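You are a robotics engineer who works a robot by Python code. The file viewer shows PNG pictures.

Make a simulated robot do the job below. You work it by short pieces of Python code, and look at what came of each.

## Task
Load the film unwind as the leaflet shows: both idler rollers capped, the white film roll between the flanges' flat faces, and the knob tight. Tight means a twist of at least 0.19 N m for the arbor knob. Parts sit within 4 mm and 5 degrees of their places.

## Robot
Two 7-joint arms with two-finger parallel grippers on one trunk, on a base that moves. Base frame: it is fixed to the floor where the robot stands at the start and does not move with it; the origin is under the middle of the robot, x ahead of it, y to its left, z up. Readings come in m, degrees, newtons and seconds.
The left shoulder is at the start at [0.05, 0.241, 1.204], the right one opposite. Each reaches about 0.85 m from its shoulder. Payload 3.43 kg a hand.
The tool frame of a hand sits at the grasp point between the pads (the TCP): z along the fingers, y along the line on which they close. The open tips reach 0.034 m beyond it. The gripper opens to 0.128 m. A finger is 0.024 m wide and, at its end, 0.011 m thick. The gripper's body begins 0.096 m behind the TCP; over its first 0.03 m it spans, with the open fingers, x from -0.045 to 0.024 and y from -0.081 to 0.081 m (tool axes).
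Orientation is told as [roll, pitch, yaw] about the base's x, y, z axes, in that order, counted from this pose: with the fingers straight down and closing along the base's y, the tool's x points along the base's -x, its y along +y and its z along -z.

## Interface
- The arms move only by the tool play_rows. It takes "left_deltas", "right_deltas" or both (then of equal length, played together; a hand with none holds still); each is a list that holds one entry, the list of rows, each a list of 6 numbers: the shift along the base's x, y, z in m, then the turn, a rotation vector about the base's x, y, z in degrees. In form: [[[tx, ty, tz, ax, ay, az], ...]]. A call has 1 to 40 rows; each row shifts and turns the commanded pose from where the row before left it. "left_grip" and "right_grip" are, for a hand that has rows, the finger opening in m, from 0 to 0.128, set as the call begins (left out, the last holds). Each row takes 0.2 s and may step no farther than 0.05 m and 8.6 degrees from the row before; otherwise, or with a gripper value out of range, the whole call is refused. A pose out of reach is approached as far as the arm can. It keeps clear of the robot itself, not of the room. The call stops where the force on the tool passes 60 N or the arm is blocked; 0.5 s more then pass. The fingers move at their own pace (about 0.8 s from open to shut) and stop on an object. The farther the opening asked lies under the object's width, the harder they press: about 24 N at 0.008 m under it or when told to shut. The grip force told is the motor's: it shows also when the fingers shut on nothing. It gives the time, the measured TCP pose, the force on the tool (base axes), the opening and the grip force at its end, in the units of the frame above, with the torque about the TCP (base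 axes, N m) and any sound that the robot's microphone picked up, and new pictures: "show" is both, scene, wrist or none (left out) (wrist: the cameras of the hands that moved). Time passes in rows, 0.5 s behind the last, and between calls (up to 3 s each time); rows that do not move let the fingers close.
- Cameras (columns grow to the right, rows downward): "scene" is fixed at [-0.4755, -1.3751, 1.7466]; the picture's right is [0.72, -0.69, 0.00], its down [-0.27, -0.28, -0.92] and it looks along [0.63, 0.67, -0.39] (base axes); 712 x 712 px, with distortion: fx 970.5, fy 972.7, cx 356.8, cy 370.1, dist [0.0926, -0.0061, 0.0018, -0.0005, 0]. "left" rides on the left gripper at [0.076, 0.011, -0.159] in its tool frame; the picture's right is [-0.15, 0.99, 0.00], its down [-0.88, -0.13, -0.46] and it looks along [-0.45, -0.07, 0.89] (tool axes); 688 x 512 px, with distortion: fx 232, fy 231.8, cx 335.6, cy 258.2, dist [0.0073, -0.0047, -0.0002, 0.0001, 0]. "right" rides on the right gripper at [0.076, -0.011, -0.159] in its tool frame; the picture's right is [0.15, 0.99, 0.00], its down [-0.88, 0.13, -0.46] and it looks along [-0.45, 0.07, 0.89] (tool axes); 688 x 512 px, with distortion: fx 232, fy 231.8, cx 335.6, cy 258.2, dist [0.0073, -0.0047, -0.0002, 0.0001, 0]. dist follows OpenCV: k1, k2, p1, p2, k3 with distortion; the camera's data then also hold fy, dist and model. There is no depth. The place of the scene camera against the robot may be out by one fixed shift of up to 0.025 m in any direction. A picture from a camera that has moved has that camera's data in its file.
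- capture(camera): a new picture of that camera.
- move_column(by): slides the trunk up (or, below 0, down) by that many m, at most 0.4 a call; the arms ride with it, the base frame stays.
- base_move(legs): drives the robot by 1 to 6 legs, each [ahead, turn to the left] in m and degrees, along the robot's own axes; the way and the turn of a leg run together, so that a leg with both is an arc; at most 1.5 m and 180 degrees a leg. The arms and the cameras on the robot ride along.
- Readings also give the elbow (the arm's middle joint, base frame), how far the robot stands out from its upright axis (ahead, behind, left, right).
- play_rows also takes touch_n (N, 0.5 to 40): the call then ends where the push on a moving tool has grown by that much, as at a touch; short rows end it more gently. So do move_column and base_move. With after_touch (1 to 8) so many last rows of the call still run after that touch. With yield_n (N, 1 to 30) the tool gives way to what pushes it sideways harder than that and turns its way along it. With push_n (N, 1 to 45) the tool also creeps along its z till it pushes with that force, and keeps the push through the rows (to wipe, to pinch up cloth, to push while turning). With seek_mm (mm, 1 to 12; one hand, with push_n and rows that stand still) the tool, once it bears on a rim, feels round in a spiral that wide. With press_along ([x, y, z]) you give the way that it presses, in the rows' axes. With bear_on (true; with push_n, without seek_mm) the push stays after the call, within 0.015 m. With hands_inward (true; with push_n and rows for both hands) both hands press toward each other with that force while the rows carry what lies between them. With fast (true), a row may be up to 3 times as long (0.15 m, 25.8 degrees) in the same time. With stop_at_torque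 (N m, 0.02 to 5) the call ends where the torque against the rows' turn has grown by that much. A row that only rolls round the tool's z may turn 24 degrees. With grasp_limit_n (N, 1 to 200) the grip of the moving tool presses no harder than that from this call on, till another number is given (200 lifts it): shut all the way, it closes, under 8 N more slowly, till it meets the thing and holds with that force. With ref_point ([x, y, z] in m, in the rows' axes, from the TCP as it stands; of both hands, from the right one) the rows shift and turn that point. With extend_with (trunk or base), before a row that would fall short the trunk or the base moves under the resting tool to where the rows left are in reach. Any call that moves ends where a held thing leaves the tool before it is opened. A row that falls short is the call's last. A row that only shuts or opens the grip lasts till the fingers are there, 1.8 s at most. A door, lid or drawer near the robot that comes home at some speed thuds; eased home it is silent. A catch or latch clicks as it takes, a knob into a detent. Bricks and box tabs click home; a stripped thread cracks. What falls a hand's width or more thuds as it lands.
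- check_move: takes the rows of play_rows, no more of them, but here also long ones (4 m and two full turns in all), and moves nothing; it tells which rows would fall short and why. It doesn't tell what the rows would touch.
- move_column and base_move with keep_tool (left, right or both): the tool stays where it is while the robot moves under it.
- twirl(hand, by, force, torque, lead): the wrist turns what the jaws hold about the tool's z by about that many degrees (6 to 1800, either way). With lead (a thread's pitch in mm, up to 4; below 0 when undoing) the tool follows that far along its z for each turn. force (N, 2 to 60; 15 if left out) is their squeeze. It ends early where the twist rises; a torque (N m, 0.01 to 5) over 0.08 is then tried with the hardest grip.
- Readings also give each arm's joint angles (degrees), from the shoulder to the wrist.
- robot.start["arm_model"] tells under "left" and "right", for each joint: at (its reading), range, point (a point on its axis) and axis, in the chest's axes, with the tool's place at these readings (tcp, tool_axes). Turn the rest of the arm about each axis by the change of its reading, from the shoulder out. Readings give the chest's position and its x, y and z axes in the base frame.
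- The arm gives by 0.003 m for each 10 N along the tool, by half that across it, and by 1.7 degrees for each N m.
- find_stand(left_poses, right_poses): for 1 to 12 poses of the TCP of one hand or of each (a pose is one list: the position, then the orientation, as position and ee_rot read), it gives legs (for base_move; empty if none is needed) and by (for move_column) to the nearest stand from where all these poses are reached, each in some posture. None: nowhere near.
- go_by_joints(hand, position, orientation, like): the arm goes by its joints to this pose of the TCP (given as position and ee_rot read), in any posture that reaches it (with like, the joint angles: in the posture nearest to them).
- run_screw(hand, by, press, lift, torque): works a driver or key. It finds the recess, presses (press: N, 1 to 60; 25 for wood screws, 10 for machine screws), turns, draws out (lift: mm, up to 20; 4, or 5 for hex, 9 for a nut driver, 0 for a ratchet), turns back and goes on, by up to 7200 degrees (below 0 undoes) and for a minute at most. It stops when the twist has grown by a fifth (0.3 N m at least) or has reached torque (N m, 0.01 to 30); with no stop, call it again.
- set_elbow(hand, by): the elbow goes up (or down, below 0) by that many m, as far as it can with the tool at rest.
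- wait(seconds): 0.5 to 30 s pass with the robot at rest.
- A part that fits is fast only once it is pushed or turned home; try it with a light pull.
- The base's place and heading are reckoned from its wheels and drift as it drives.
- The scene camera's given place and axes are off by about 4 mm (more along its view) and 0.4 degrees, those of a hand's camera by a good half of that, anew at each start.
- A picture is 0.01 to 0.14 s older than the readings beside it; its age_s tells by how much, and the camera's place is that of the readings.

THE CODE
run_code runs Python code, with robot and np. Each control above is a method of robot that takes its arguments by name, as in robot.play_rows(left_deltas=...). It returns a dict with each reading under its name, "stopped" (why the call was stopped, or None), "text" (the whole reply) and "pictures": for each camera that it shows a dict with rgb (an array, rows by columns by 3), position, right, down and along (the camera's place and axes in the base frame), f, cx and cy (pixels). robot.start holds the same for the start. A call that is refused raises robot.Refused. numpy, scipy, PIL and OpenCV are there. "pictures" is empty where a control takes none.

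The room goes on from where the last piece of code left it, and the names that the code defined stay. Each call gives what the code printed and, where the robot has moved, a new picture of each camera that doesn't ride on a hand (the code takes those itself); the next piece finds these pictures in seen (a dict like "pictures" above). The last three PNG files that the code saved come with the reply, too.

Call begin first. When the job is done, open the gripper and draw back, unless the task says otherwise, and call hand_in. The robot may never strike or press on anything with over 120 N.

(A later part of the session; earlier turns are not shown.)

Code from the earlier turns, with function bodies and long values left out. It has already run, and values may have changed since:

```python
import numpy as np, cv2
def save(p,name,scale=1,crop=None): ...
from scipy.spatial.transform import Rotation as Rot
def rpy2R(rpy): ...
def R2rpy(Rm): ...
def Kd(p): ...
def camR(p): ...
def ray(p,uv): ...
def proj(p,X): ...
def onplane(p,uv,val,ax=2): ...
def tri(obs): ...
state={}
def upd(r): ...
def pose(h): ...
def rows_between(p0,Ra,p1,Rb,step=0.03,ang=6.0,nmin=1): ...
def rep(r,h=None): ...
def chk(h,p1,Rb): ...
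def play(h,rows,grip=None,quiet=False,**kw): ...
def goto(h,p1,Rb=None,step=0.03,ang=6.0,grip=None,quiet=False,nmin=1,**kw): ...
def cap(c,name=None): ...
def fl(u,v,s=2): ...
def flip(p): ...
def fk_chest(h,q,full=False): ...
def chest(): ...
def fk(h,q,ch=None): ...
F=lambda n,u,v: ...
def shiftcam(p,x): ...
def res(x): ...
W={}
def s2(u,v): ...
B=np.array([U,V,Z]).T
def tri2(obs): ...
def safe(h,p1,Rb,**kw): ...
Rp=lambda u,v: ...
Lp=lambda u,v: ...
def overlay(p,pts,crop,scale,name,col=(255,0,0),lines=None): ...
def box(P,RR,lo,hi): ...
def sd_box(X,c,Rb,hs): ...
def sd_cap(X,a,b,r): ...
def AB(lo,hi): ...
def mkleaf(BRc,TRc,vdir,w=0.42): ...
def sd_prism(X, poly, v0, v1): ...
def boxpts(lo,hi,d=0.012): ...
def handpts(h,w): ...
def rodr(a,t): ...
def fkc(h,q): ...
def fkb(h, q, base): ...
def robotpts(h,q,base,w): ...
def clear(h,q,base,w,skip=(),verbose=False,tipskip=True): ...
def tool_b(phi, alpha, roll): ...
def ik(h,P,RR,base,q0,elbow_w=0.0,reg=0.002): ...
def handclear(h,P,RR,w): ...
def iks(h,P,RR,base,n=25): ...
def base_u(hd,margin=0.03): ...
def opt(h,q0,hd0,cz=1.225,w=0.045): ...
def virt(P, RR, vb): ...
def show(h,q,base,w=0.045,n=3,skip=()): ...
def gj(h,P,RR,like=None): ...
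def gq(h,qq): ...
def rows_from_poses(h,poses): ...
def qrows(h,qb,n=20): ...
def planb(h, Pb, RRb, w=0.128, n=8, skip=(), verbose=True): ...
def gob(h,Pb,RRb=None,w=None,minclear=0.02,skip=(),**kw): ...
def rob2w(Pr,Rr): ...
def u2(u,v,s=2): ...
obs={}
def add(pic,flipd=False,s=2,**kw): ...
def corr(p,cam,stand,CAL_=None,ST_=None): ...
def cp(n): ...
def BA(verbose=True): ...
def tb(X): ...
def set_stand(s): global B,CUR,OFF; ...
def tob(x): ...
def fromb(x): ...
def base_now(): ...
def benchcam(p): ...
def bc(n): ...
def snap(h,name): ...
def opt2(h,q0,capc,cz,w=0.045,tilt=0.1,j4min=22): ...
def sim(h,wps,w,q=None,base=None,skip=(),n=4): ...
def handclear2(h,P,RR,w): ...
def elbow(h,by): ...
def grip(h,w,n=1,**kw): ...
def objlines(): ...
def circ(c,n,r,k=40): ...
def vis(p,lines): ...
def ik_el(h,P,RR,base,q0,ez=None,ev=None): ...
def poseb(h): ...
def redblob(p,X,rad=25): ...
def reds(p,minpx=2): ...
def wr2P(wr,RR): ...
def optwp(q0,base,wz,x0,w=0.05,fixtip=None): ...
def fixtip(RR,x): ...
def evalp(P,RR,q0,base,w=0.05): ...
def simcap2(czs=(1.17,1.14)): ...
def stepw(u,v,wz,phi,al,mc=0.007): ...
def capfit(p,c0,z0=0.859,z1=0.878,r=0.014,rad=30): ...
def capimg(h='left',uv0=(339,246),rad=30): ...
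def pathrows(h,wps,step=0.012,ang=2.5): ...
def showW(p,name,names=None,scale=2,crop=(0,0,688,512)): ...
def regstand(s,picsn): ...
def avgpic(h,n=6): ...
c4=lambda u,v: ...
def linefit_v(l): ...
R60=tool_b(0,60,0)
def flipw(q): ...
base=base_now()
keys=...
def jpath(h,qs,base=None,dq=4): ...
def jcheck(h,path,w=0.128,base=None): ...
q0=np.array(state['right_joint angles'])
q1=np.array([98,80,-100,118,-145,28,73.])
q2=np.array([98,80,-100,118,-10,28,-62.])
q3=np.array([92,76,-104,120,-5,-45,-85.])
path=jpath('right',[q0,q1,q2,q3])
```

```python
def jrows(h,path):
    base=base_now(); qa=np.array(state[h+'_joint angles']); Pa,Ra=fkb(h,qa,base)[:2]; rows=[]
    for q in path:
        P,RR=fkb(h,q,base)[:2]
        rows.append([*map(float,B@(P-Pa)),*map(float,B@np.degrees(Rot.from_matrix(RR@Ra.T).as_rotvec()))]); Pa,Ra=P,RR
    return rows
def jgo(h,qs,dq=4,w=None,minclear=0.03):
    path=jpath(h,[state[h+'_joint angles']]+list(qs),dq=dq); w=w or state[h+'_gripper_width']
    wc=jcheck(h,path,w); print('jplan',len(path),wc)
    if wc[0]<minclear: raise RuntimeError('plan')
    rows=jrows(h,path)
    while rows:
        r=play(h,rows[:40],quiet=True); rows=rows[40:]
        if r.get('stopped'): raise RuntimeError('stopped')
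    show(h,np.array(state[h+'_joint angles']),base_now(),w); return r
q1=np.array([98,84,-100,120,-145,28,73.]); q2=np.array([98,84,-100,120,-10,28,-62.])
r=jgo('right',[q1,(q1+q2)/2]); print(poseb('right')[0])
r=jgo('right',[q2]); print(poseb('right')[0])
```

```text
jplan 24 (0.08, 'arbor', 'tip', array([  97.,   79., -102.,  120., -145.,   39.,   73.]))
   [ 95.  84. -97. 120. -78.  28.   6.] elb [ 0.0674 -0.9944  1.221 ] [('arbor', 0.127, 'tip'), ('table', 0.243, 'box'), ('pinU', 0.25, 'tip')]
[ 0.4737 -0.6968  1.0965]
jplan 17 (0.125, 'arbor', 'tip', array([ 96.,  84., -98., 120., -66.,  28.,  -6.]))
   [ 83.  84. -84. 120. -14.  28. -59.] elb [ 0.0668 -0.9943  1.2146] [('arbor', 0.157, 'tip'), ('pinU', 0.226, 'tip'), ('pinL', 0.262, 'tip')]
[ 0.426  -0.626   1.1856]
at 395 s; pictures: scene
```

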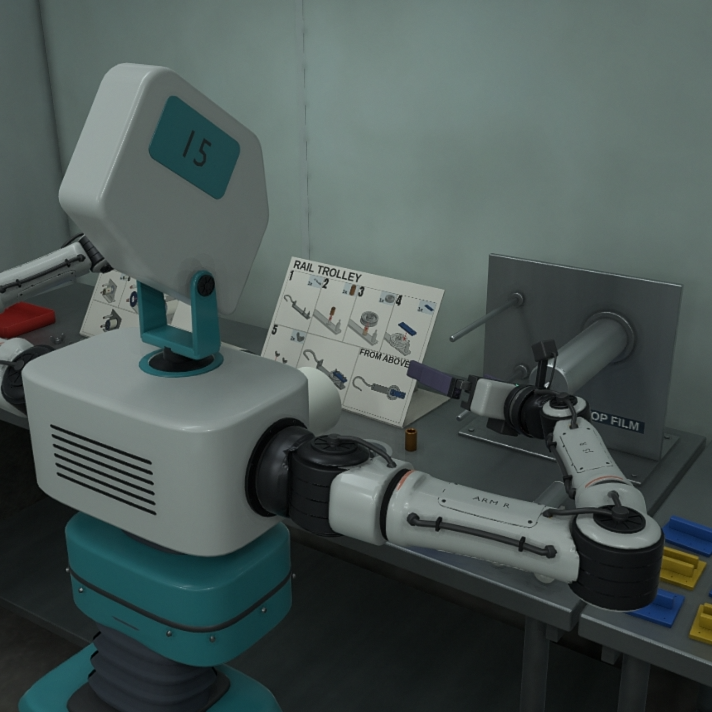

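```python
q=np.array(state['right_joint angles']); q3=q.copy(); q3[5]=-40; q3[1]=82
r=jgo('right',[q3]); print(poseb('right'))
q=sim('right',[([0.52,-0.75,1.05],tool_b(0,60,0)),([0.48,-0.73,0.99],tool_b(0,40,0))],0.128)
```

```text
jplan 18 (0.102, 'arbor', 'tip', array([ 83.,  83., -84., 120., -14.,   2., -59.]))
   [ 79.  82. -80. 120. -13. -40. -60.] elb [ 0.0796 -0.9919  1.21  ] [('arbor', 0.168, 'tip'), ('table', 0.31, 'wrist'), ('pinU', 0.314, 'tip')]
(array([ 0.5609, -0.8304,  1.2443]), array([[-0.1373,  0.0232,  0.9903],
       [-0.3624, -0.9316, -0.0284],
       [ 0.9219, -0.3627,  0.1363]]))
[ 0.52 -0.75  1.05] (0.085, 'arbor', 'tip') e 0.0   [  82.   73.  -91.  127.   25.  -56. -104.] elb [ 0.1238 -0.979   1.2022] [('arbor', 0.106, 'tip'), ('table', 0.205, 'box'), ('pinL', 0.217, 'tip')]
[ 0.48 -0.73  0.99] (0.123, 'arbor', 'tip') e 0.0   [  84.   68.  -93.  125.   47.  -65. -113.] elb [ 0.1485 -0.9688  1.2034] [('arbor', 0.18, 'tip'), ('table', 0.187, 'box'), ('pinL', 0.223, 'tip')]
at 399 s; pictures: scene
```

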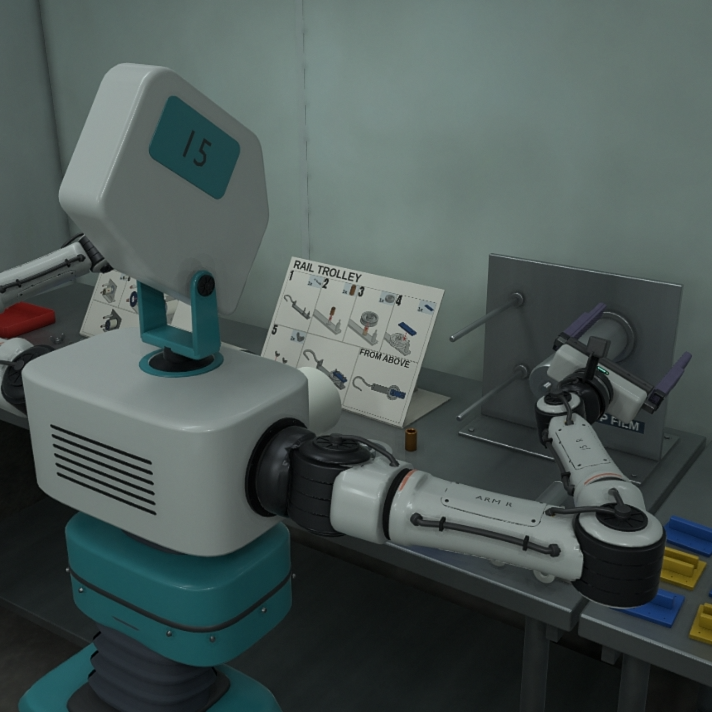

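```python
r=gob('right',[0.52,-0.75,1.05],tool_b(0,60,0),quiet=True)
r=gob('right',[0.47,-0.73,0.97],tool_b(0,42,0),quiet=True)
p=snap('right','r5_2'); showW(p,'a.png')
r=gob('right',[0.52,-0.60,1.03],tool_b(0,75,0),quiet=True)
p=snap('right','r5_3'); showW(p,'b.png')
r=gob('right',[0.58,-0.52,1.06],tool_b(0,90,0),quiet=True)
p=snap('right','r5_4'); showW(p,'c.png')
```

```text
plan: worst (0.085, 'arbor', 'tip', 0.75) err 0.0 0.0   [  81.   73.  -91.  127.   25.  -56. -104.] elb [ 0.1238 -0.979   1.2019] [('arbor', 0.106, 'tip'), ('table', 0.205, 'box'), ('pinL', 0.217, 'tip')]
   [  85.   73.  -95.  127.   25.  -55. -103.] elb [ 0.1252 -0.9771  1.2052] [('arbor', 0.107, 'tip'), ('table', 0.203, 'box'), ('pinL', 0.214, 'tip')]
plan: worst (0.117, 'arbor', 'tip', 0.12) err 0.0 0.0   [  84.   70.  -99.  127.   40.  -62. -108.] elb [ 0.1405 -0.9707  1.2005] [('table', 0.167, 'box'), ('arbor', 0.199, 'tip'), ('pinL', 0.232, 'tip')]
   [  82.   70.  -98.  127.   38.  -62. -107.] elb [ 0.1406 -0.9705  1.197 ] [('table', 0.164, 'box'), ('arbor', 0.204, 'tip'), ('pinL', 0.233, 'tip')]
plan: worst (0.11, 'arbor', 'tip', 1.0) err 0.0 0.0   [ 73.  45. -98. 125.  -8. -81. -83.] elb [ 0.2388 -0.8909  1.1451] [('arbor', 0.11, 'tip'), ('pinL', 0.12, 'tip'), ('table', 0.155, 'box')]
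   [ 72.  44. -98. 124.  -9. -80. -82.] elb [ 0.2366 -0.891   1.1459] [('arbor', 0.109, 'tip'), ('pinL', 0.119, 'tip'), ('table', 0.154, 'box')]
plan: worst (0.07, 'arbor', 'tip', 1.0) err 0.0 0.0   [ 71.  26. -99. 105. -23. -82. -79.] elb [ 0.2849 -0.8073  1.1262] [('arbor', 0.07, 'tip'), ('pinL', 0.082, 'tip'), ('pinU', 0.086, 'tip')]
   [ 72.  26. -99. 106. -22. -83. -79.] elb [ 0.2871 -0.8083  1.1273] [('arbor', 0.071, 'tip'), ('pinL', 0.083, 'tip'), ('pinU', 0.087, 'tip')]
at 405 s; pictures: scene, a.png, b.png, c.png
```

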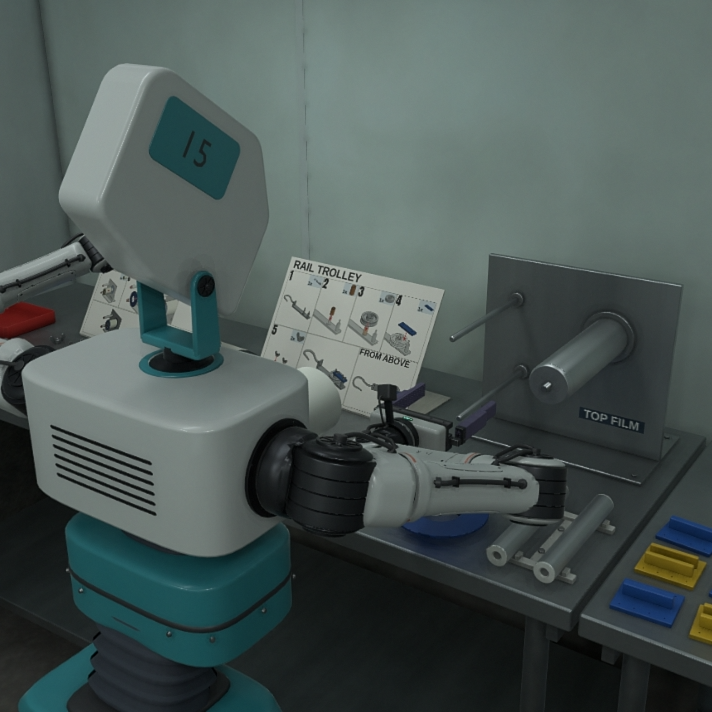

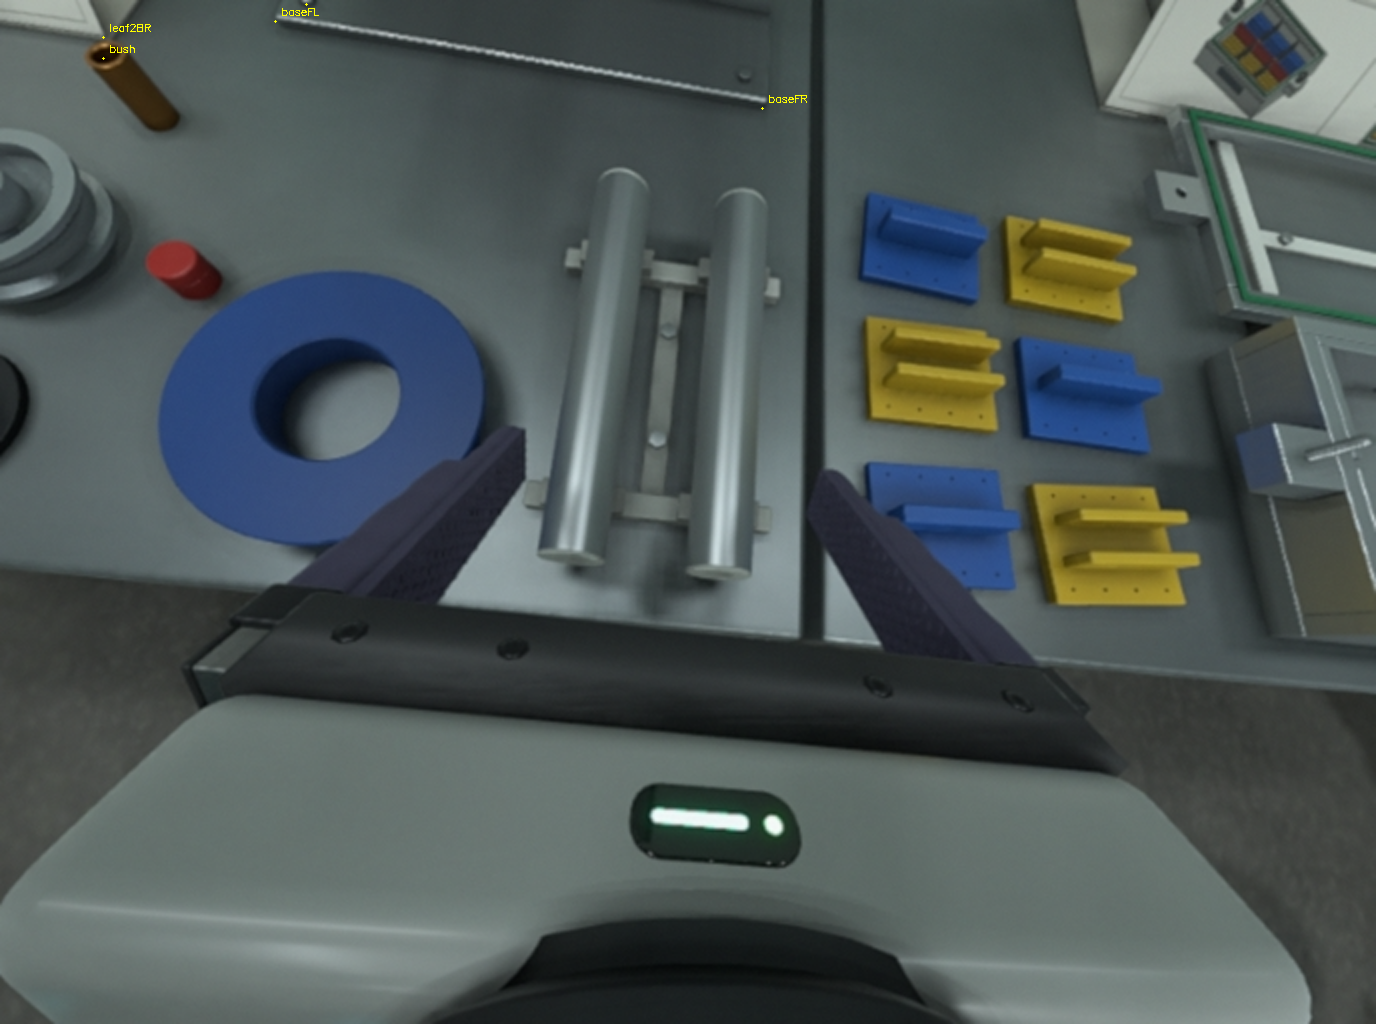

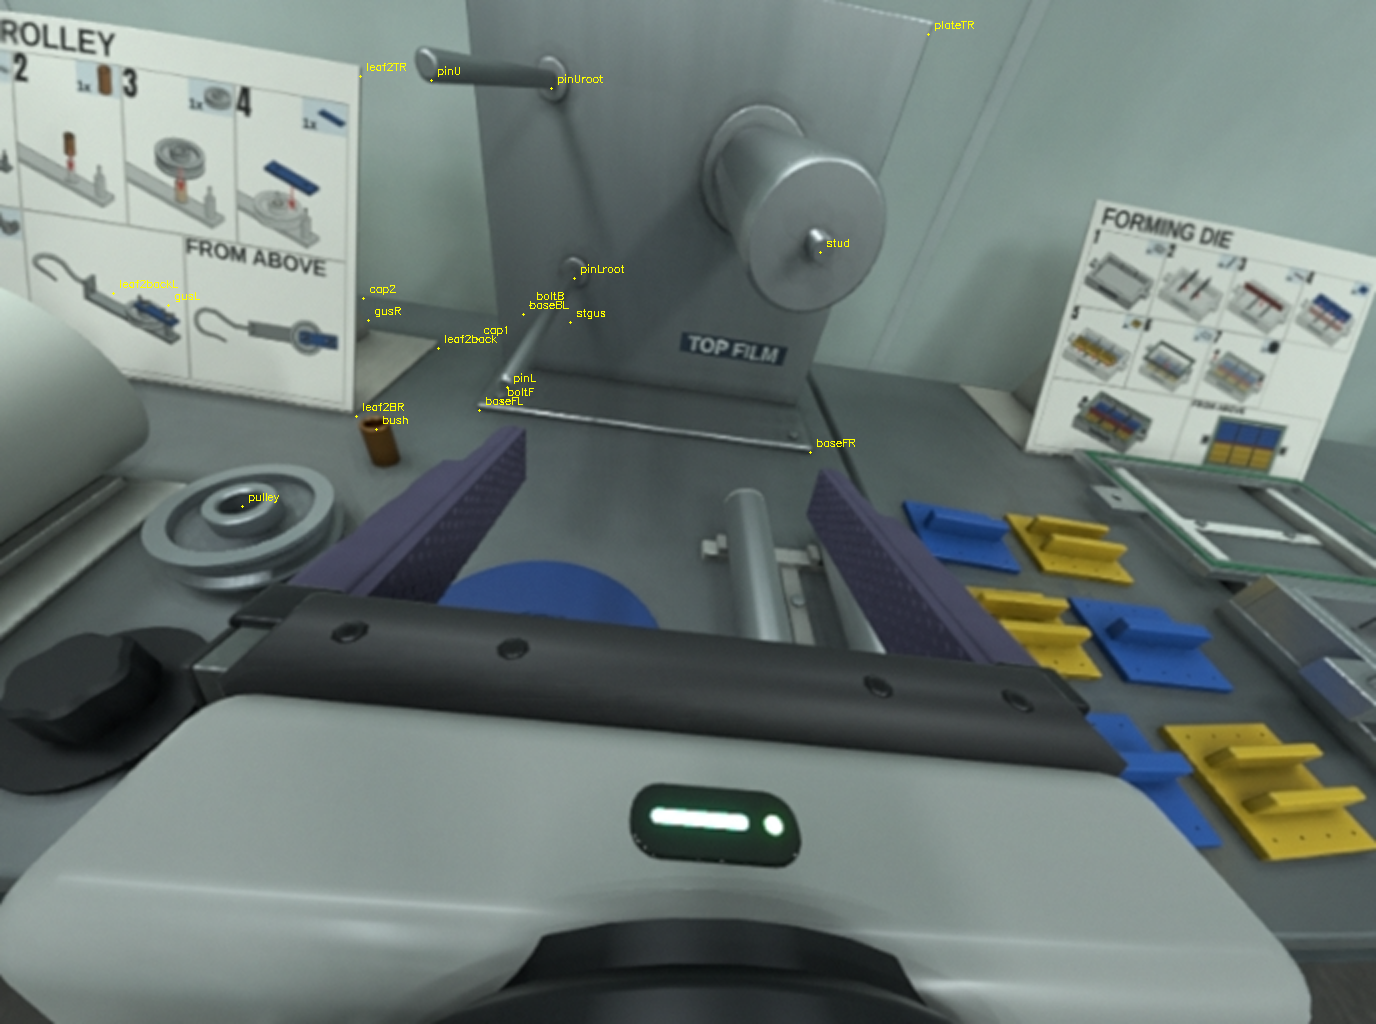

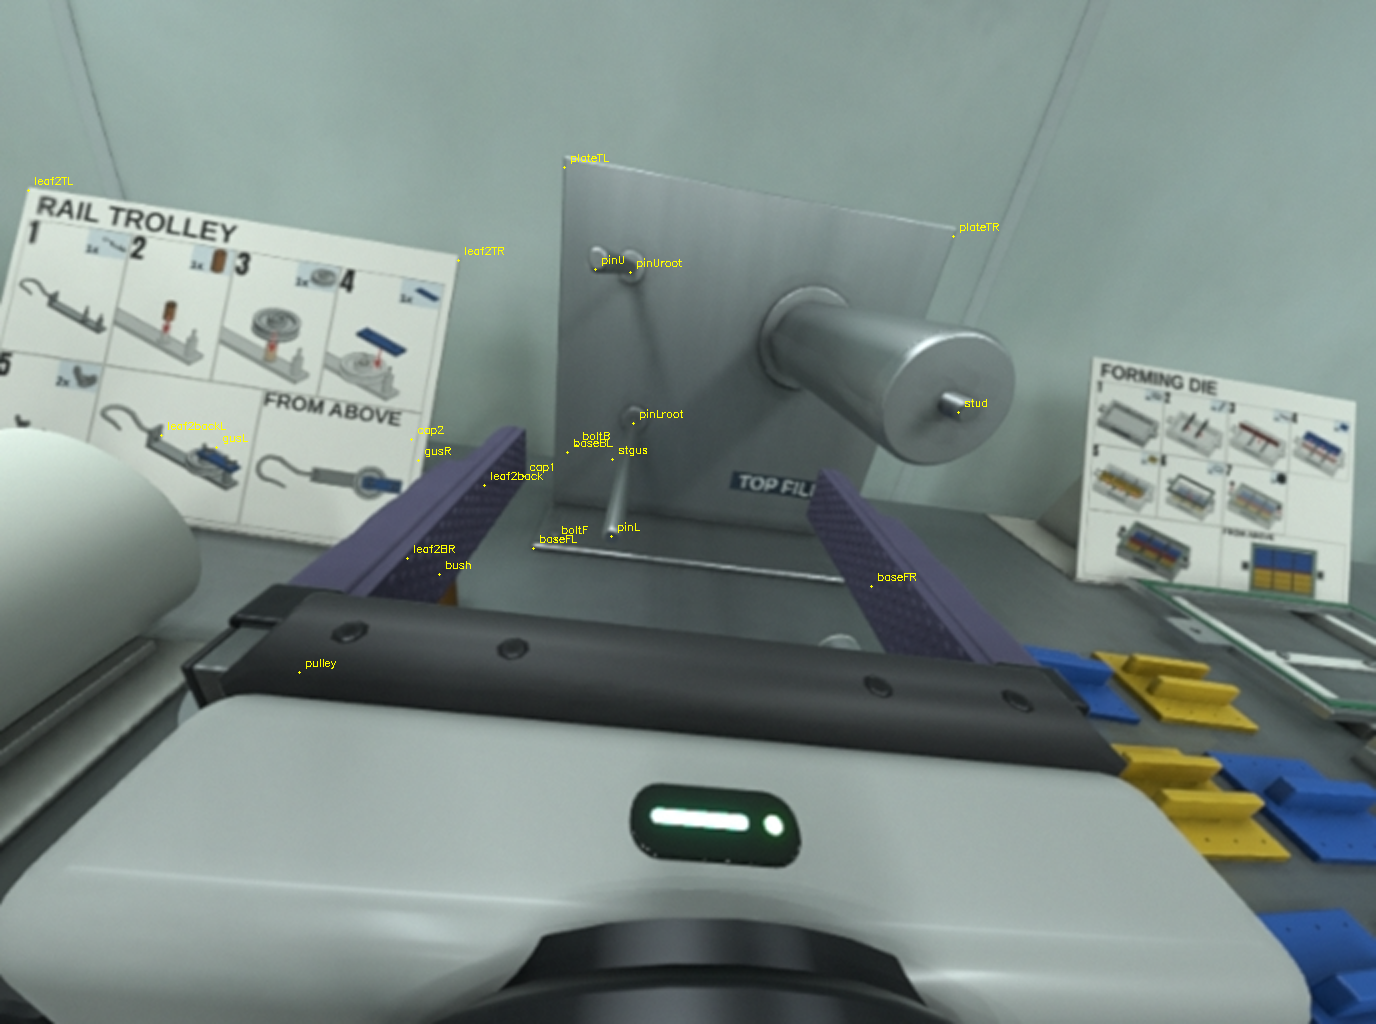

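```python
add('r5_2',baseFL=(277,17),baseFR=(767,101),bush=(104,56),leaf2BR=(104,35),cb1=(668,330),cb2=(657,439),boltFR=(744,75))
add('r5_0',cb1=(578,513),cb2=(566,611),boltFR=(643,308),stud=(386,125))
add('r5_3',pinU=(426,62),pinUroot=(553,78),pinLroot=(572,272),pinL=(506,378),stud=(822,245),plateTR=(932,23),leaf2TR=(361,66),leaf2back=(438,342),leaf2BR=(354,412),bush=(374,425),baseFL=(481,404),baseFR=(812,448),pulley=(240,503),boltFR=(793,436),cb1=(798,601))
add('r5_4',plateTL=(566,157),plateTR=(956,230),pinU=(597,258),pinUroot=(631,267),pinLroot=(633,418),pinL=(611,531),stud=(958,407),baseFL=(534,544),leaf2TR=(459,256),leaf2TL=(30,187))
print(state['left_joint angles'],poseb('left'))
q=sim('left',[([0.56,-0.10,1.2],tool_b(-25,80,0)),([0.60,-0.27,1.12],tool_b(-60,85,0)),([0.64,-0.30,1.10],tool_b(-75,88,0))],0.128)
```

```text
[129.5, 87.7, -115.4, 106.1, 46.7, -42.0, -130.6] (array([0.5512, 0.0791, 1.2397]), array([[ 0.2541,  0.2173,  0.9424],
       [ 0.0575, -0.9761,  0.2096],
       [ 0.9655,  0.0009, -0.2605]]))
[ 0.56 -0.1   1.2 ] (0.169, 'black', 'box') e 0.0017   [ 146.   81. -147.  109.   89.   -6. -172.] elb [0.0665 0.0986 1.2594] [('black', 0.169, 'box'), ('white', 0.171, 'tip'), ('pulley', 0.302, 'tip')]
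[ 0.6  -0.27  1.12] (0.073, 'white', 'box') e 0.0   [ 107.   50. -133.   80.   42.   42. -125.] elb [0.2249 0.0202 1.2693] [('white', 0.073, 'box'), ('black', 0.101, 'wrist'), ('pinU', 0.173, 'tip')]
[ 0.64 -0.3   1.1 ] (0.048, 'white', 'box') e 0.0   [  92.   28. -131.   40.   40.   72. -114.] elb [ 0.2979 -0.0719  1.2151] [('white', 0.048, 'box'), ('black', 0.071, 'wrist'), ('pinU', 0.146, 'tip')]
at 405 s; pictures: none, as the robot has not moved
```

```python
base=base_now(); q0=np.array(state['left_joint angles'])
qv,e=ik_el('left',np.array([0.63,-0.29,1.12]),tool_b(-72,88,0),base,np.array([92,28,-100,40,20,72,-100.]),ez=1.25); print(np.round(qv),e)
path=jpath('left',[q0,qv]); print(len(path),jcheck('left',path))
for q in path[::4]: print(np.round(q),fkb('left',q,base)[0])
```

```text
[ 100.   33. -138.   53.   45.   66. -118.] 1.3732877361632944e-07
28 (0.068, 'white', 'box', array([ 100.,   33., -138.,   53.,   45.,   66., -118.]))
[ 128.   86. -116.  104.   47.  -38. -130.] [0.5661 0.0682 1.239 ]
[ 124.   78. -119.   97.   46.  -23. -128.] [0.615  0.0267 1.2326]
[ 120.   70. -123.   89.   46.   -7. -126.] [ 0.6522 -0.0218  1.2203]
[ 116.   62. -126.   81.   46.    8. -125.] [ 0.6762 -0.076   1.2033]
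[ 112.   55. -129.   74.   46.   24. -123.] [ 0.6853 -0.134   1.1827]
[ 107.   47. -132.   66.   45.   39. -121.] [ 0.6787 -0.1933  1.1599]
[ 103.   39. -135.   58.   45.   55. -119.] [ 0.6564 -0.2506  1.1366]
at 405 s; pictures: none, as the robot has not moved
```

```python
r=jgo('left',[qv]); print(poseb('left'))
p=snap('left','l5_1'); showW(p,'a.png')
```

```text
jplan 28 (0.068, 'white', 'box', array([ 100.,   33., -138.,   53.,   45.,   66., -118.]))
   [  95.   37. -123.   53.   32.   63. -113.] elb [ 0.2755 -0.034   1.2307] [('white', 0.069, 'box'), ('black', 0.087, 'wrist'), ('pinU', 0.152, 'tip')]
(array([ 0.6314, -0.2902,  1.1208]), array([[ 0.0119, -0.9508,  0.3095],
       [-0.0347, -0.3098, -0.9502],
       [ 0.9993,  0.0006, -0.0366]]))
at 411 s; pictures: scene, a.png
```

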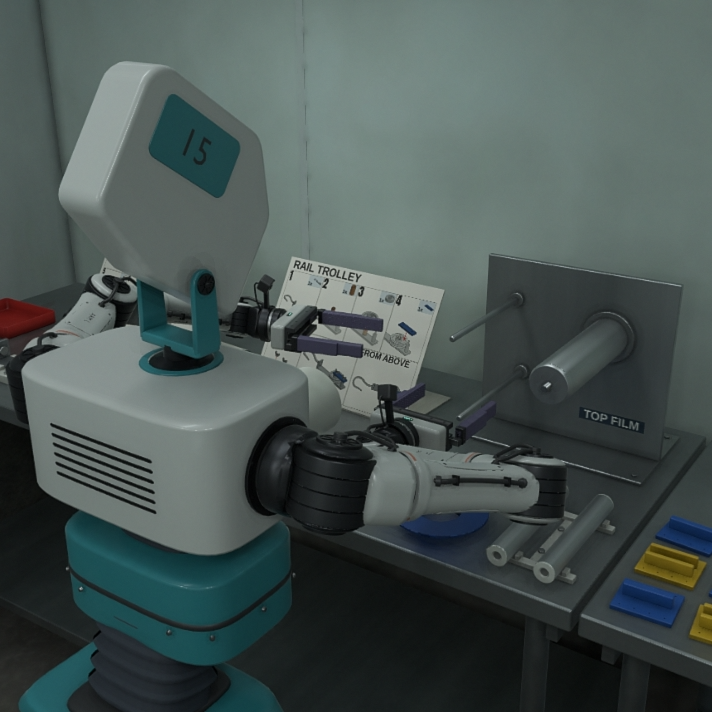

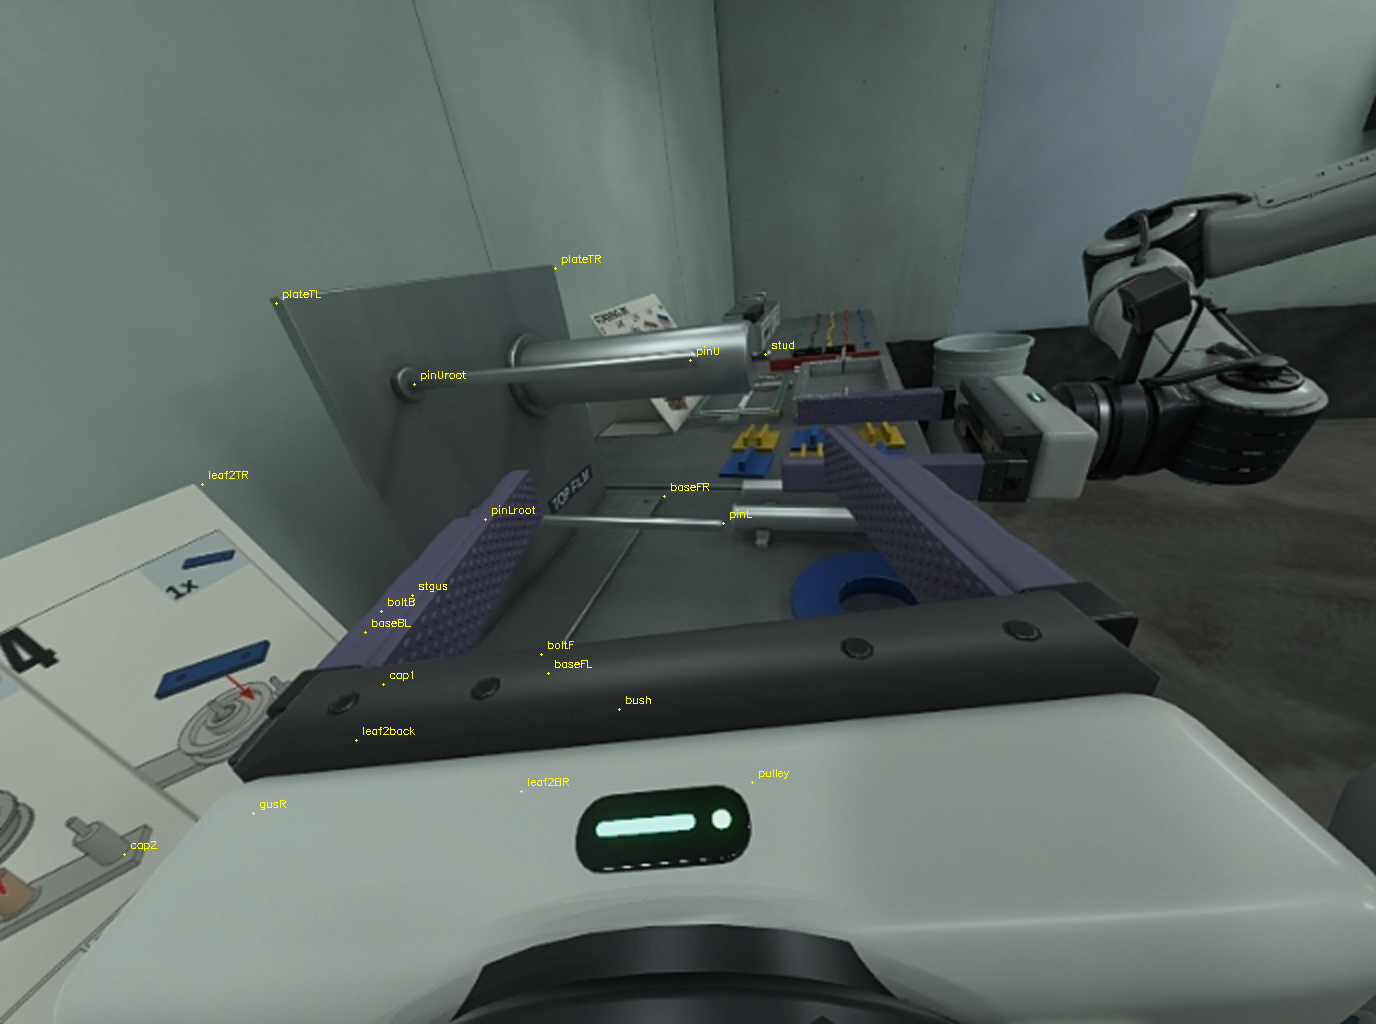

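```python
add('l5_1',plateTR=(555,266),pinUroot=(408,382),pinU=(693,357),stud=(767,353),pinL=(723,522),leaf2TR=(196,485),boltFR=(647,500))
BA(verbose=False); set_stand(5); print(base_now())
for k in ['sv4','sv5','r5_0','r5_2','r5_3','r5_4','l5_0','l5_1','S']:
    print(k,{n:tuple(np.round(proj(cp(k),W[n])[0]-obs[n][k],1)) for n in obs if k in obs[n] and n in W})
for n in ['pinU','pinL','pinUroot','pinLroot','stud','baseFL','baseFR','plateTL','plateTR','cb1','cb2','bush','pulley']: print(n,tb(W[n]))
```

```text
left [-0.0009  0.0005 -0.001 ] [ 0.1754 -0.0571 -0.1401]
right [ 0.0008  0.0008 -0.0021] [-0.028   0.2947  0.2074]
scene [-0.0182 -0.001   0.0152] [ 0.3021 -0.0915 -0.4361]
stand 0 [0. 0.] 0.0
stand 1 [ 0.0016 -0.0003] -0.17269009613804392
stand 2 [0.0005 0.0019] -0.5462673550618339
stand 3 [ 0.0062 -0.0014] 0.06988833249889718
stand 4 [-0.  0.] -3.509211281615061e-21
stand 5 [ 0.0015 -0.0031] -0.009409978066341055
(-0.0326555805720168, -0.44825639373821985, -0.2354348428128635, 1.2209)
sv4 {'baseFL': (np.float64(-0.3), np.float64(-0.5)), 'baseFR': (np.float64(-0.1), np.float64(-0.1)), 'pinL': (np.float64(-0.8), np.float64(-0.7)), 'pinLroot': (np.float64(0.5), np.float64(0.5)), 'cap1': (np.float64(-0.4), np.float64(0.3)), 'bush': (np.float64(-0.8), np.float64(-0.5)), 'leaf2BR': (np.float64(0.2), np.float64(-0.8)), 'leaf2back': (np.float64(-0.5), np.float64(-0.8)), 'pulley': (np.float64(-0.3), np.float64(-1.1)), 'leaf1TR': (np.float64(0.1), np.float64(0.4)), 'boltF': (np.float64(0.1), np.float64(1.4))}
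sv5 {'plateTL': (np.float64(0.0), np.float64(0.8)), 'plateTR': (np.float64(0.3), np.float64(-0.2)), 'baseFL': (np.float64(-0.3), np.float64(-0.4)), 'baseFR': (np.float64(0.2), np.float64(0.0)), 'pinU': (np.float64(-0.1), np.float64(0.6)), 'pinL': (np.float64(0.4), np.float64(-0.9)), 'pinUroot': (np.float64(-0.1), np.float64(0.2)), 'pinLroot': (np.float64(-0.1), np.float64(0.6)), 'stud': (np.float64(0.5), np.float64(0.0)), 'cap1': (np.float64(0.4), np.float64(0.2)), 'bush': (np.float64(0.6), np.float64(-1.4)), 'leaf2TR': (np.float64(-0.4), np.float64(0.1)), 'leaf2TL': (np.float64(0.8), np.float64(1.4)), 'leaf2BR': (np.float64(0.4), np.float64(-0.5)), 'leaf2back': (np.float64(-0.0), np.float64(0.9)), 'leaf1TR': (np.float64(-0.6), np.float64(0.7)), 'boltF': (np.float64(0.6), np.float64(-0.4))}
r5_0 {'baseFL': (np.float64(0.2), np.float64(0.2)), 'baseFR': (np.float64(-0.7), np.float64(-0.1)), 'pinL': (np.float64(-0.1), np.float64(0.4)), 'stud': (np.float64(0.7), np.float64(2.7)), 'bush': (np.float64(0.8), np.float64(0.2)), 'leaf2BR': (np.float64(0.5), np.float64(0.4)), 'leaf2back': (np.float64(-0.7), np.float64(0.5)), 'boltF': (np.float64(0.3), np.float64(-0.1)), 'cb1': (np.float64(0.1), np.float64(0.2)), 'cb2': (np.float64(0.0), np.float64(0.0)), 'boltFR': (np.float64(-0.3), np.float64(0.0))}
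r5_2 {'baseFL': (np.float64(-0.4), np.float64(-2.0)), 'baseFR': (np.float64(-0.1), np.float64(-0.5)), 'bush': (np.float64(-0.8), np.float64(-2.7)), 'leaf2BR': (np.float64(-0.6), np.float64(-2.3)), 'cb1': (np.float64(0.0), np.float64(0.3)), 'cb2': (np.float64(-0.0), np.float64(-0.0)), 'boltFR': (np.float64(0.3), np.float64(0.1))}
r5_3 {'plateTR': (np.float64(0.3), np.float64(0.7)), 'baseFL': (np.float64(-0.6), np.float64(0.9)), 'baseFR': (np.float64(-0.1), np.float64(0.2)), 'pinU': (np.float64(0.4), np.float64(0.7)), 'pinL': (np.float64(-0.3), np.float64(1.5)), 'pinUroot': (np.float64(-0.3), np.float64(1.3)), 'pinLroot': (np.float64(1.3), np.float64(0.3)), 'stud': (np.float64(-1.1), np.float64(-1.8)), 'bush': (np.float64(0.5), np.float64(-0.2)), 'leaf2TR': (np.float64(0.1), np.float64(1.4)), 'leaf2BR': (np.float64(0.7), np.float64(0.3)), 'leaf2back': (np.float64(0.3), np.float64(0.4)), 'pulley': (np.float64(0.3), np.float64(-0.4)), 'cb1': (np.float64(-0.1), np.float64(-0.8)), 'boltFR': (np.float64(-0.1), np.float64(-0.2))}
r5_4 {'plateTL': (np.float64(-0.7), np.float64(0.9)), 'plateTR': (np.float64(-0.1), np.float64(0.0)), 'baseFL': (np.float64(-0.3), np.float64(0.3)), 'pinU': (np.float64(-1.2), np.float64(-0.7)), 'pinL': (np.float64(-0.3), np.float64(-0.1)), 'pinUroot': (np.float64(-0.1), np.float64(-0.2)), 'pinLroot': (np.float64(0.1), np.float64(0.4)), 'stud': (np.float64(0.9), np.float64(-1.5)), 'leaf2TR': (np.float64(-0.2), np.float64(-0.4)), 'leaf2TL': (np.float64(-0.1), np.float64(-0.6))}
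l5_0 {'plateTL': (np.float64(0.2), np.float64(0.3)), 'baseFL': (np.float64(-0.2), np.float64(-0.5)), 'bush': (np.float64(0.1), np.float64(-0.0)), 'leaf2TR': (np.float64(-0.3), np.float64(-0.1)), 'leaf2TL': (np.float64(0.2), np.float64(0.0)), 'leaf1BR': (np.float64(-0.2), np.float64(-0.3)), 'leaf1BL': (np.float64(0.1), np.float64(-0.7)), 'leaf1TR': (np.float64(-0.4), np.float64(0.7)), 'hole1': (np.float64(-0.2), np.float64(0.4)), 'leaf1back': (np.float64(-0.4), np.float64(-0.0))}
l5_1 {'plateTR': (np.float64(-0.2), np.float64(-0.9)), 'pinU': (np.float64(0.2), np.float64(-0.1)), 'pinL': (np.float64(-0.2), np.float64(0.3)), 'pinUroot': (np.float64(2.1), np.float64(-0.1)), 'stud': (np.float64(-0.4), np.float64(-0.4)), 'leaf2TR': (np.float64(0.4), np.float64(-1.5)), 'boltFR': (np.float64(-0.1), np.float64(-0.1))}
S {'plateTL': (np.float64(0.4), np.float64(-0.3)), 'plateTR': (np.float64(-0.1), np.float64(0.2)), 'baseFL': (np.float64(-0.2), np.float64(-0.7)), 'baseFR': (np.float64(0.6), np.float64(0.4)), 'pinU': (np.float64(0.1), np.float64(0.2)), 'pinL': (np.float64(0.1), np.float64(-0.6)), 'pinUroot': (np.float64(0.2), np.float64(-0.2)), 'pinLroot': (np.float64(-0.4), np.float64(-0.2)), 'stud': (np.float64(-0.6), np.float64(0.4)), 'cap1': (np.float64(-0.3), np.float64(0.3)), 'bush': (np.float64(0.2), np.float64(-0.2)), 'leaf2TR': (np.float64(0.5), np.float64(0.1)), 'leaf2TL': (np.float64(0.0), np.float64(-0.1)), 'leaf2BR': (np.float64(-0.0), np.float64(0.8)), 'leaf2back': (np.float64(0.3), np.float64(-0.9)), 'pulley': (np.float64(-0.2), np.float64(-0.1)), 'leaf1BR': (np.float64(-0.9), np.float64(1.2)), 'leaf1BL': (np.float64(0.2), np.float64(-0.4)), 'leaf1TR': (np.float64(0.1), np.float64(1.0)), 'boltF': (np.float64(-0.2), np.float64(-0.1))}
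pinU [ 0.6746 -0.4727  1.1411]
pinL [ 0.6721 -0.4936  0.9924]
pinUroot [ 0.9362 -0.4713  1.1415]
pinLroot [ 0.9354 -0.4905  0.9912]
stud [ 0.6523 -0.6639  1.1027]
baseFL [ 0.8434 -0.4037  0.8665]
baseFR [ 0.8501 -0.7824  0.8666]
plateTL [ 0.9524 -0.4002  1.2197]
plateTR [ 0.9481 -0.7811  1.2195]
cb1 [ 0.6213 -0.7251  0.866 ]
cb2 [ 0.5409 -0.7263  0.8666]
bush [ 0.7354 -0.3543  0.8992]
pulley [ 0.6236 -0.3193  0.8988]
at 411 s; pictures: none, as the robot has not moved
```

```python
p=bc('r5_2'); ps=snap('scene','s5_1')
def cyl_lines(p,A,Bc,r):
    A=np.array(A,float);Bc=np.array(Bc,float); n=(Bc-A)/np.linalg.norm(Bc-A); o=np.array(p['position'])
    d=o-A; d=d-n*(d@n); D=np.linalg.norm(d); e1=d/D; e2=np.cross(n,e1); c=min(r/D,1); s=np.sqrt(1-c*c); t=np.linspace(0,1,15)[:,None]
    return [A+t*(Bc-A)+r*(c*e1+sg*s*e2) for sg in(1,-1)]+[circ(A,n,r),circ(Bc,n,r)]
for nm,cs in dict(A=[(598,181),(649,188),(539,552),(604,560)],B=[(716,200),(767,207),(687,570),(752,576)]).items():
    X=[onplane(p,u2(*c),0.888) for c in cs]; print(nm,(X[0]+X[1])/2,(X[2]+X[3])/2,np.linalg.norm(X[0]-X[1]),np.linalg.norm(X[2]-X[3]))
save(ps,'b.png',8,(470,480,630,600))
print(tri([(p,u2(571,556)),(ps,(497,555.5))]),tri([(p,u2(719,573)),(ps,(544.5,572))]))
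```

```text
A [ 0.7127 -0.6831  0.888 ] [ 0.4571 -0.6879  0.888 ] 0.03441101610445409 0.03462427403428059
B [ 0.7144 -0.7646  0.888 ] [ 0.4573 -0.7686  0.888 ] 0.035932148732338666 0.03625827798094618
(array([ 0.4571, -0.6864,  0.8858]), [array([-0.8,  0.2]), array([0.6, 0.1])]) (array([ 0.4569, -0.7676,  0.8872]), [array([-0.7,  0.3]), array([ 0.6, -0.1])])
at 411 s; pictures: b.png
```

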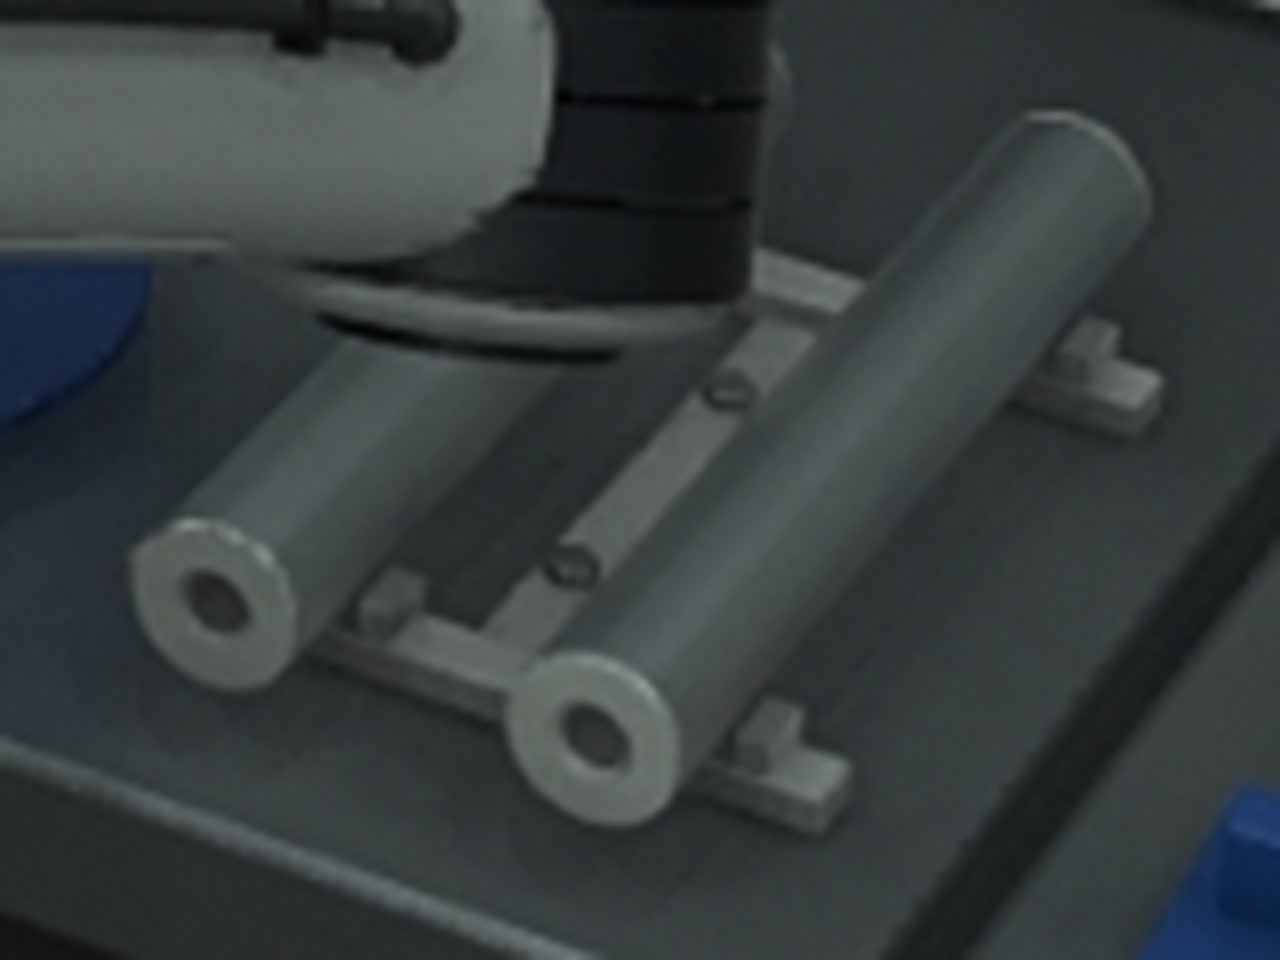

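```python
R48=tool_b(1.0,48,0)
PgA=np.array([0.5716,-0.6856,0.899])
r=gob('right',[0.53,-0.62,1.03],tool_b(0,70,0),quiet=True,grip=0.052)
r=gob('right',PgA+[0,0,0.045],R48,quiet=True); print(poseb('right')[0],state['right_gripper_width'],state['right_wrist_force'],state['right_ft_torque'])
p=snap('right','r5_5')
P,RR=poseb('right')
overlay(p,[P],(200,60,480,340),4,'a.png',lines=vis(p,cyl_lines(p,[0.4571,-0.6879,0.887],[0.7127,-0.6831,0.887],0.018)+cyl_lines(p,[0.4573,-0.7686,0.887],[0.7144,-0.7646,0.887],0.018)))
```

```text
plan: worst (0.067, 'arbor', 'tip', 0.25) err 0.0 0.0   [ 76.  48. -97. 124.   0. -76. -85.] elb [ 0.2315 -0.906   1.1626] [('arbor', 0.103, 'tip'), ('pinL', 0.118, 'tip'), ('table', 0.165, 'box')]
   [ 75.  48. -96. 125.   1. -76. -86.] elb [ 0.2303 -0.906   1.1601] [('arbor', 0.102, 'tip'), ('pinL', 0.118, 'tip'), ('pinU', 0.162, 'tip')]
plan: worst (0.103, 'arbor', 'tip', 0.12) err 0.0 0.0   [  78.   51.  -97.  106.   30.  -56. -104.] elb [ 0.2192 -0.9201  1.176 ] [('arbor', 0.121, 'cam'), ('table', 0.122, 'box'), ('pinL', 0.174, 'finger')]
   [  79.   52.  -99.  106.   30.  -54. -103.] elb [ 0.2198 -0.9206  1.1787] [('table', 0.12, 'box'), ('arbor', 0.12, 'cam'), ('pinL', 0.175, 'finger')]
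[ 0.5727 -0.6851  0.9423] 0.0519 [0.5, 0.7, -0.4] [0.0, 0.01, -0.01]
at 414 s; pictures: scene, a.png
```

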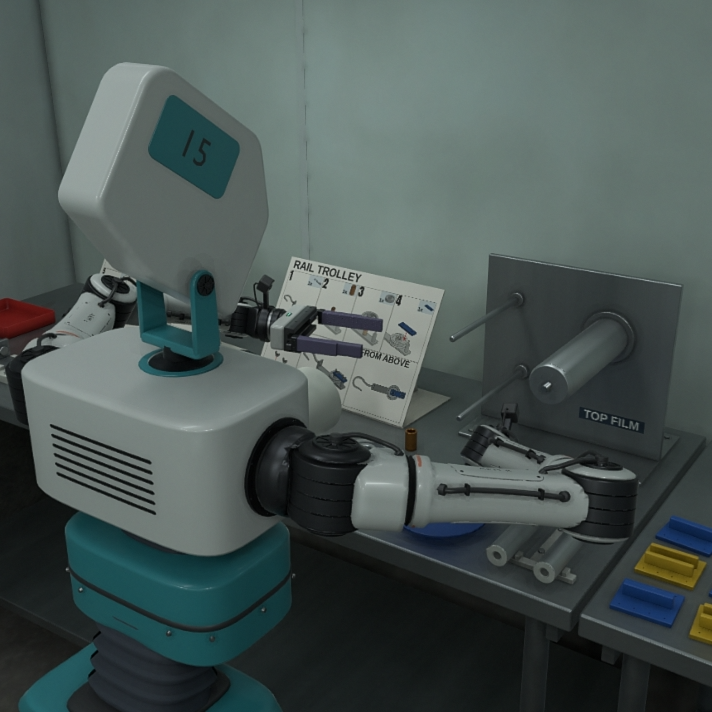

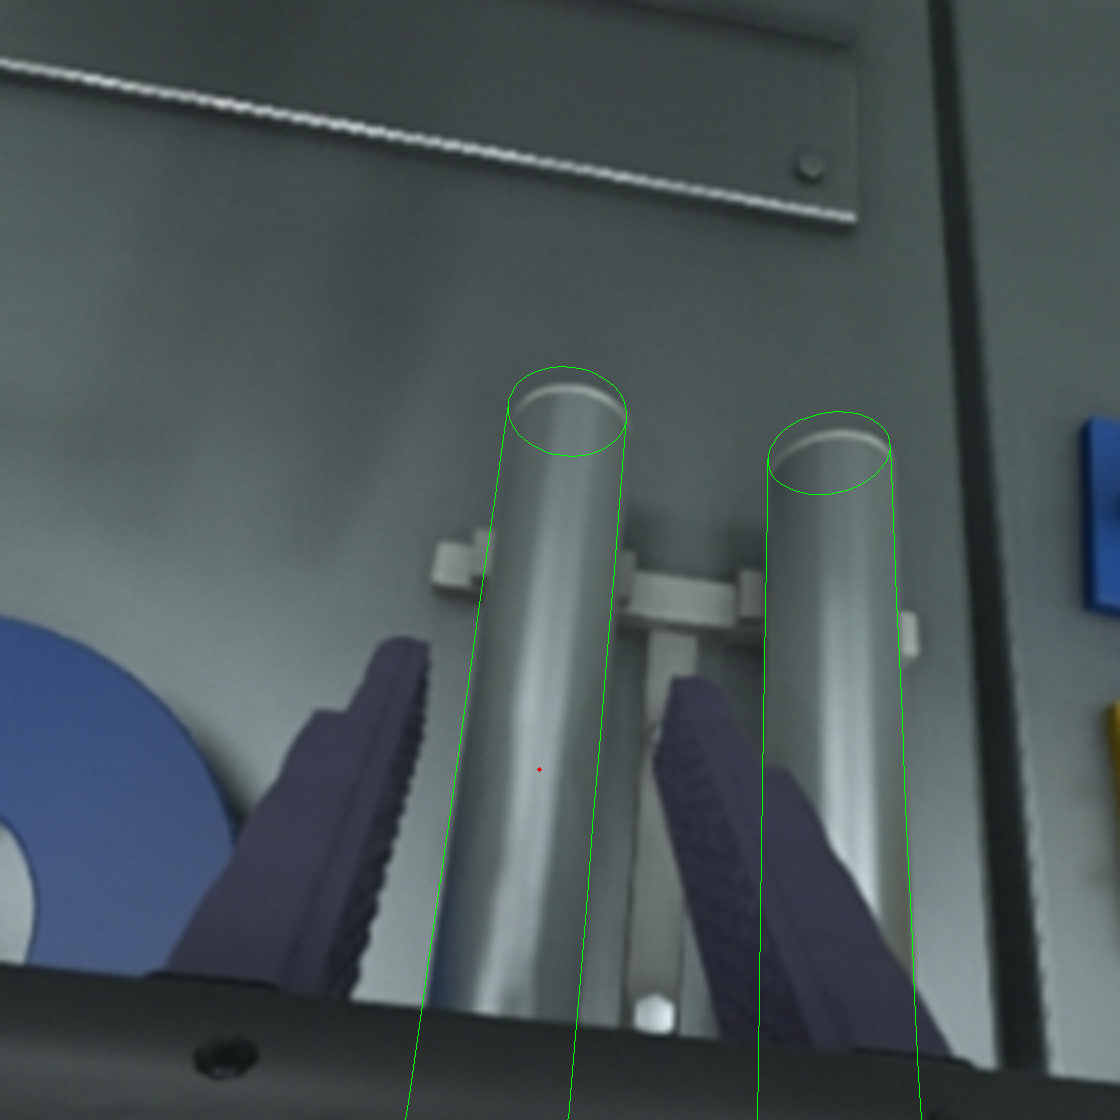

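```python
PgA=np.array([0.569,-0.6862,0.899])
r=gob('right',PgA,R48,step=0.006,touch_n=4); print(poseb('right')[0])
if not r['stopped']:
    r=grip('right',0.0,n=1,grasp_limit_n=200)
    r=robot.wait(seconds=0.5); upd(r); rep(r,'right'); print(poseb('right')[0])
p=snap('right','r5_6'); save(p,'a.png',4,(200,60,480,340))
p=snap('left','l5_2'); save(p,'b.png',4,(300,160,580,340))
```

```text
plan: worst (0.077, 'table', 'box', 1.0) err 0.0 0.0   [  74.   50. -100.  103.   23.  -52.  -99.] elb [ 0.2217 -0.9142  1.1582] [('table', 0.077, 'box'), ('arbor', 0.124, 'cam'), ('pinL', 0.189, 'finger')]
right p [0.6918, -0.5567, 0.8991] rot [-0.1, 48.1, -167.6] F [-0.4, 0.3, 0.0] T [-0.01, -0.01, -0.01] w 0.0519 gf 0.1 J [73.8, 50.2, -99.5, 103.5, 23.1, -52.3, -98.6]
  | right joints allow a turn about the tool's z of: [360.0, -110.0] | stops so far: 1
   [  74.   50. -100.  104.   23.  -52.  -99.] elb [ 0.2201 -0.9154  1.1576] [('table', 0.077, 'box'), ('arbor', 0.126, 'cam'), ('pinL', 0.19, 'finger')]
[ 0.5677 -0.6868  0.8991]
right p [0.692, -0.557, 0.8983] rot [-0.1, 48.0, -167.7] F [-0.5, 1.2, 0.2] T [0.05, -0.06, -0.02] w 0.0349 gf 24.2 J [74.0, 50.1, -99.5, 103.4, 23.7, -52.5, -99.0]
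  | right joints allow a turn about the tool's z of: [360.0, -110.0] | stops so far: 1
right p [0.692, -0.557, 0.8982] rot [-0.1, 48.0, -167.7] F [-0.4, -0.2, 0.4] T [0.01, -0.06, -0.02] w 0.0349 gf 23.7 J [74.0, 50.1, -99.5, 103.4, 23.7, -52.5, -99.0]
  | stops so far: 1
[ 0.5678 -0.6872  0.8982]
at 418 s; pictures: scene, a.png, b.png
```

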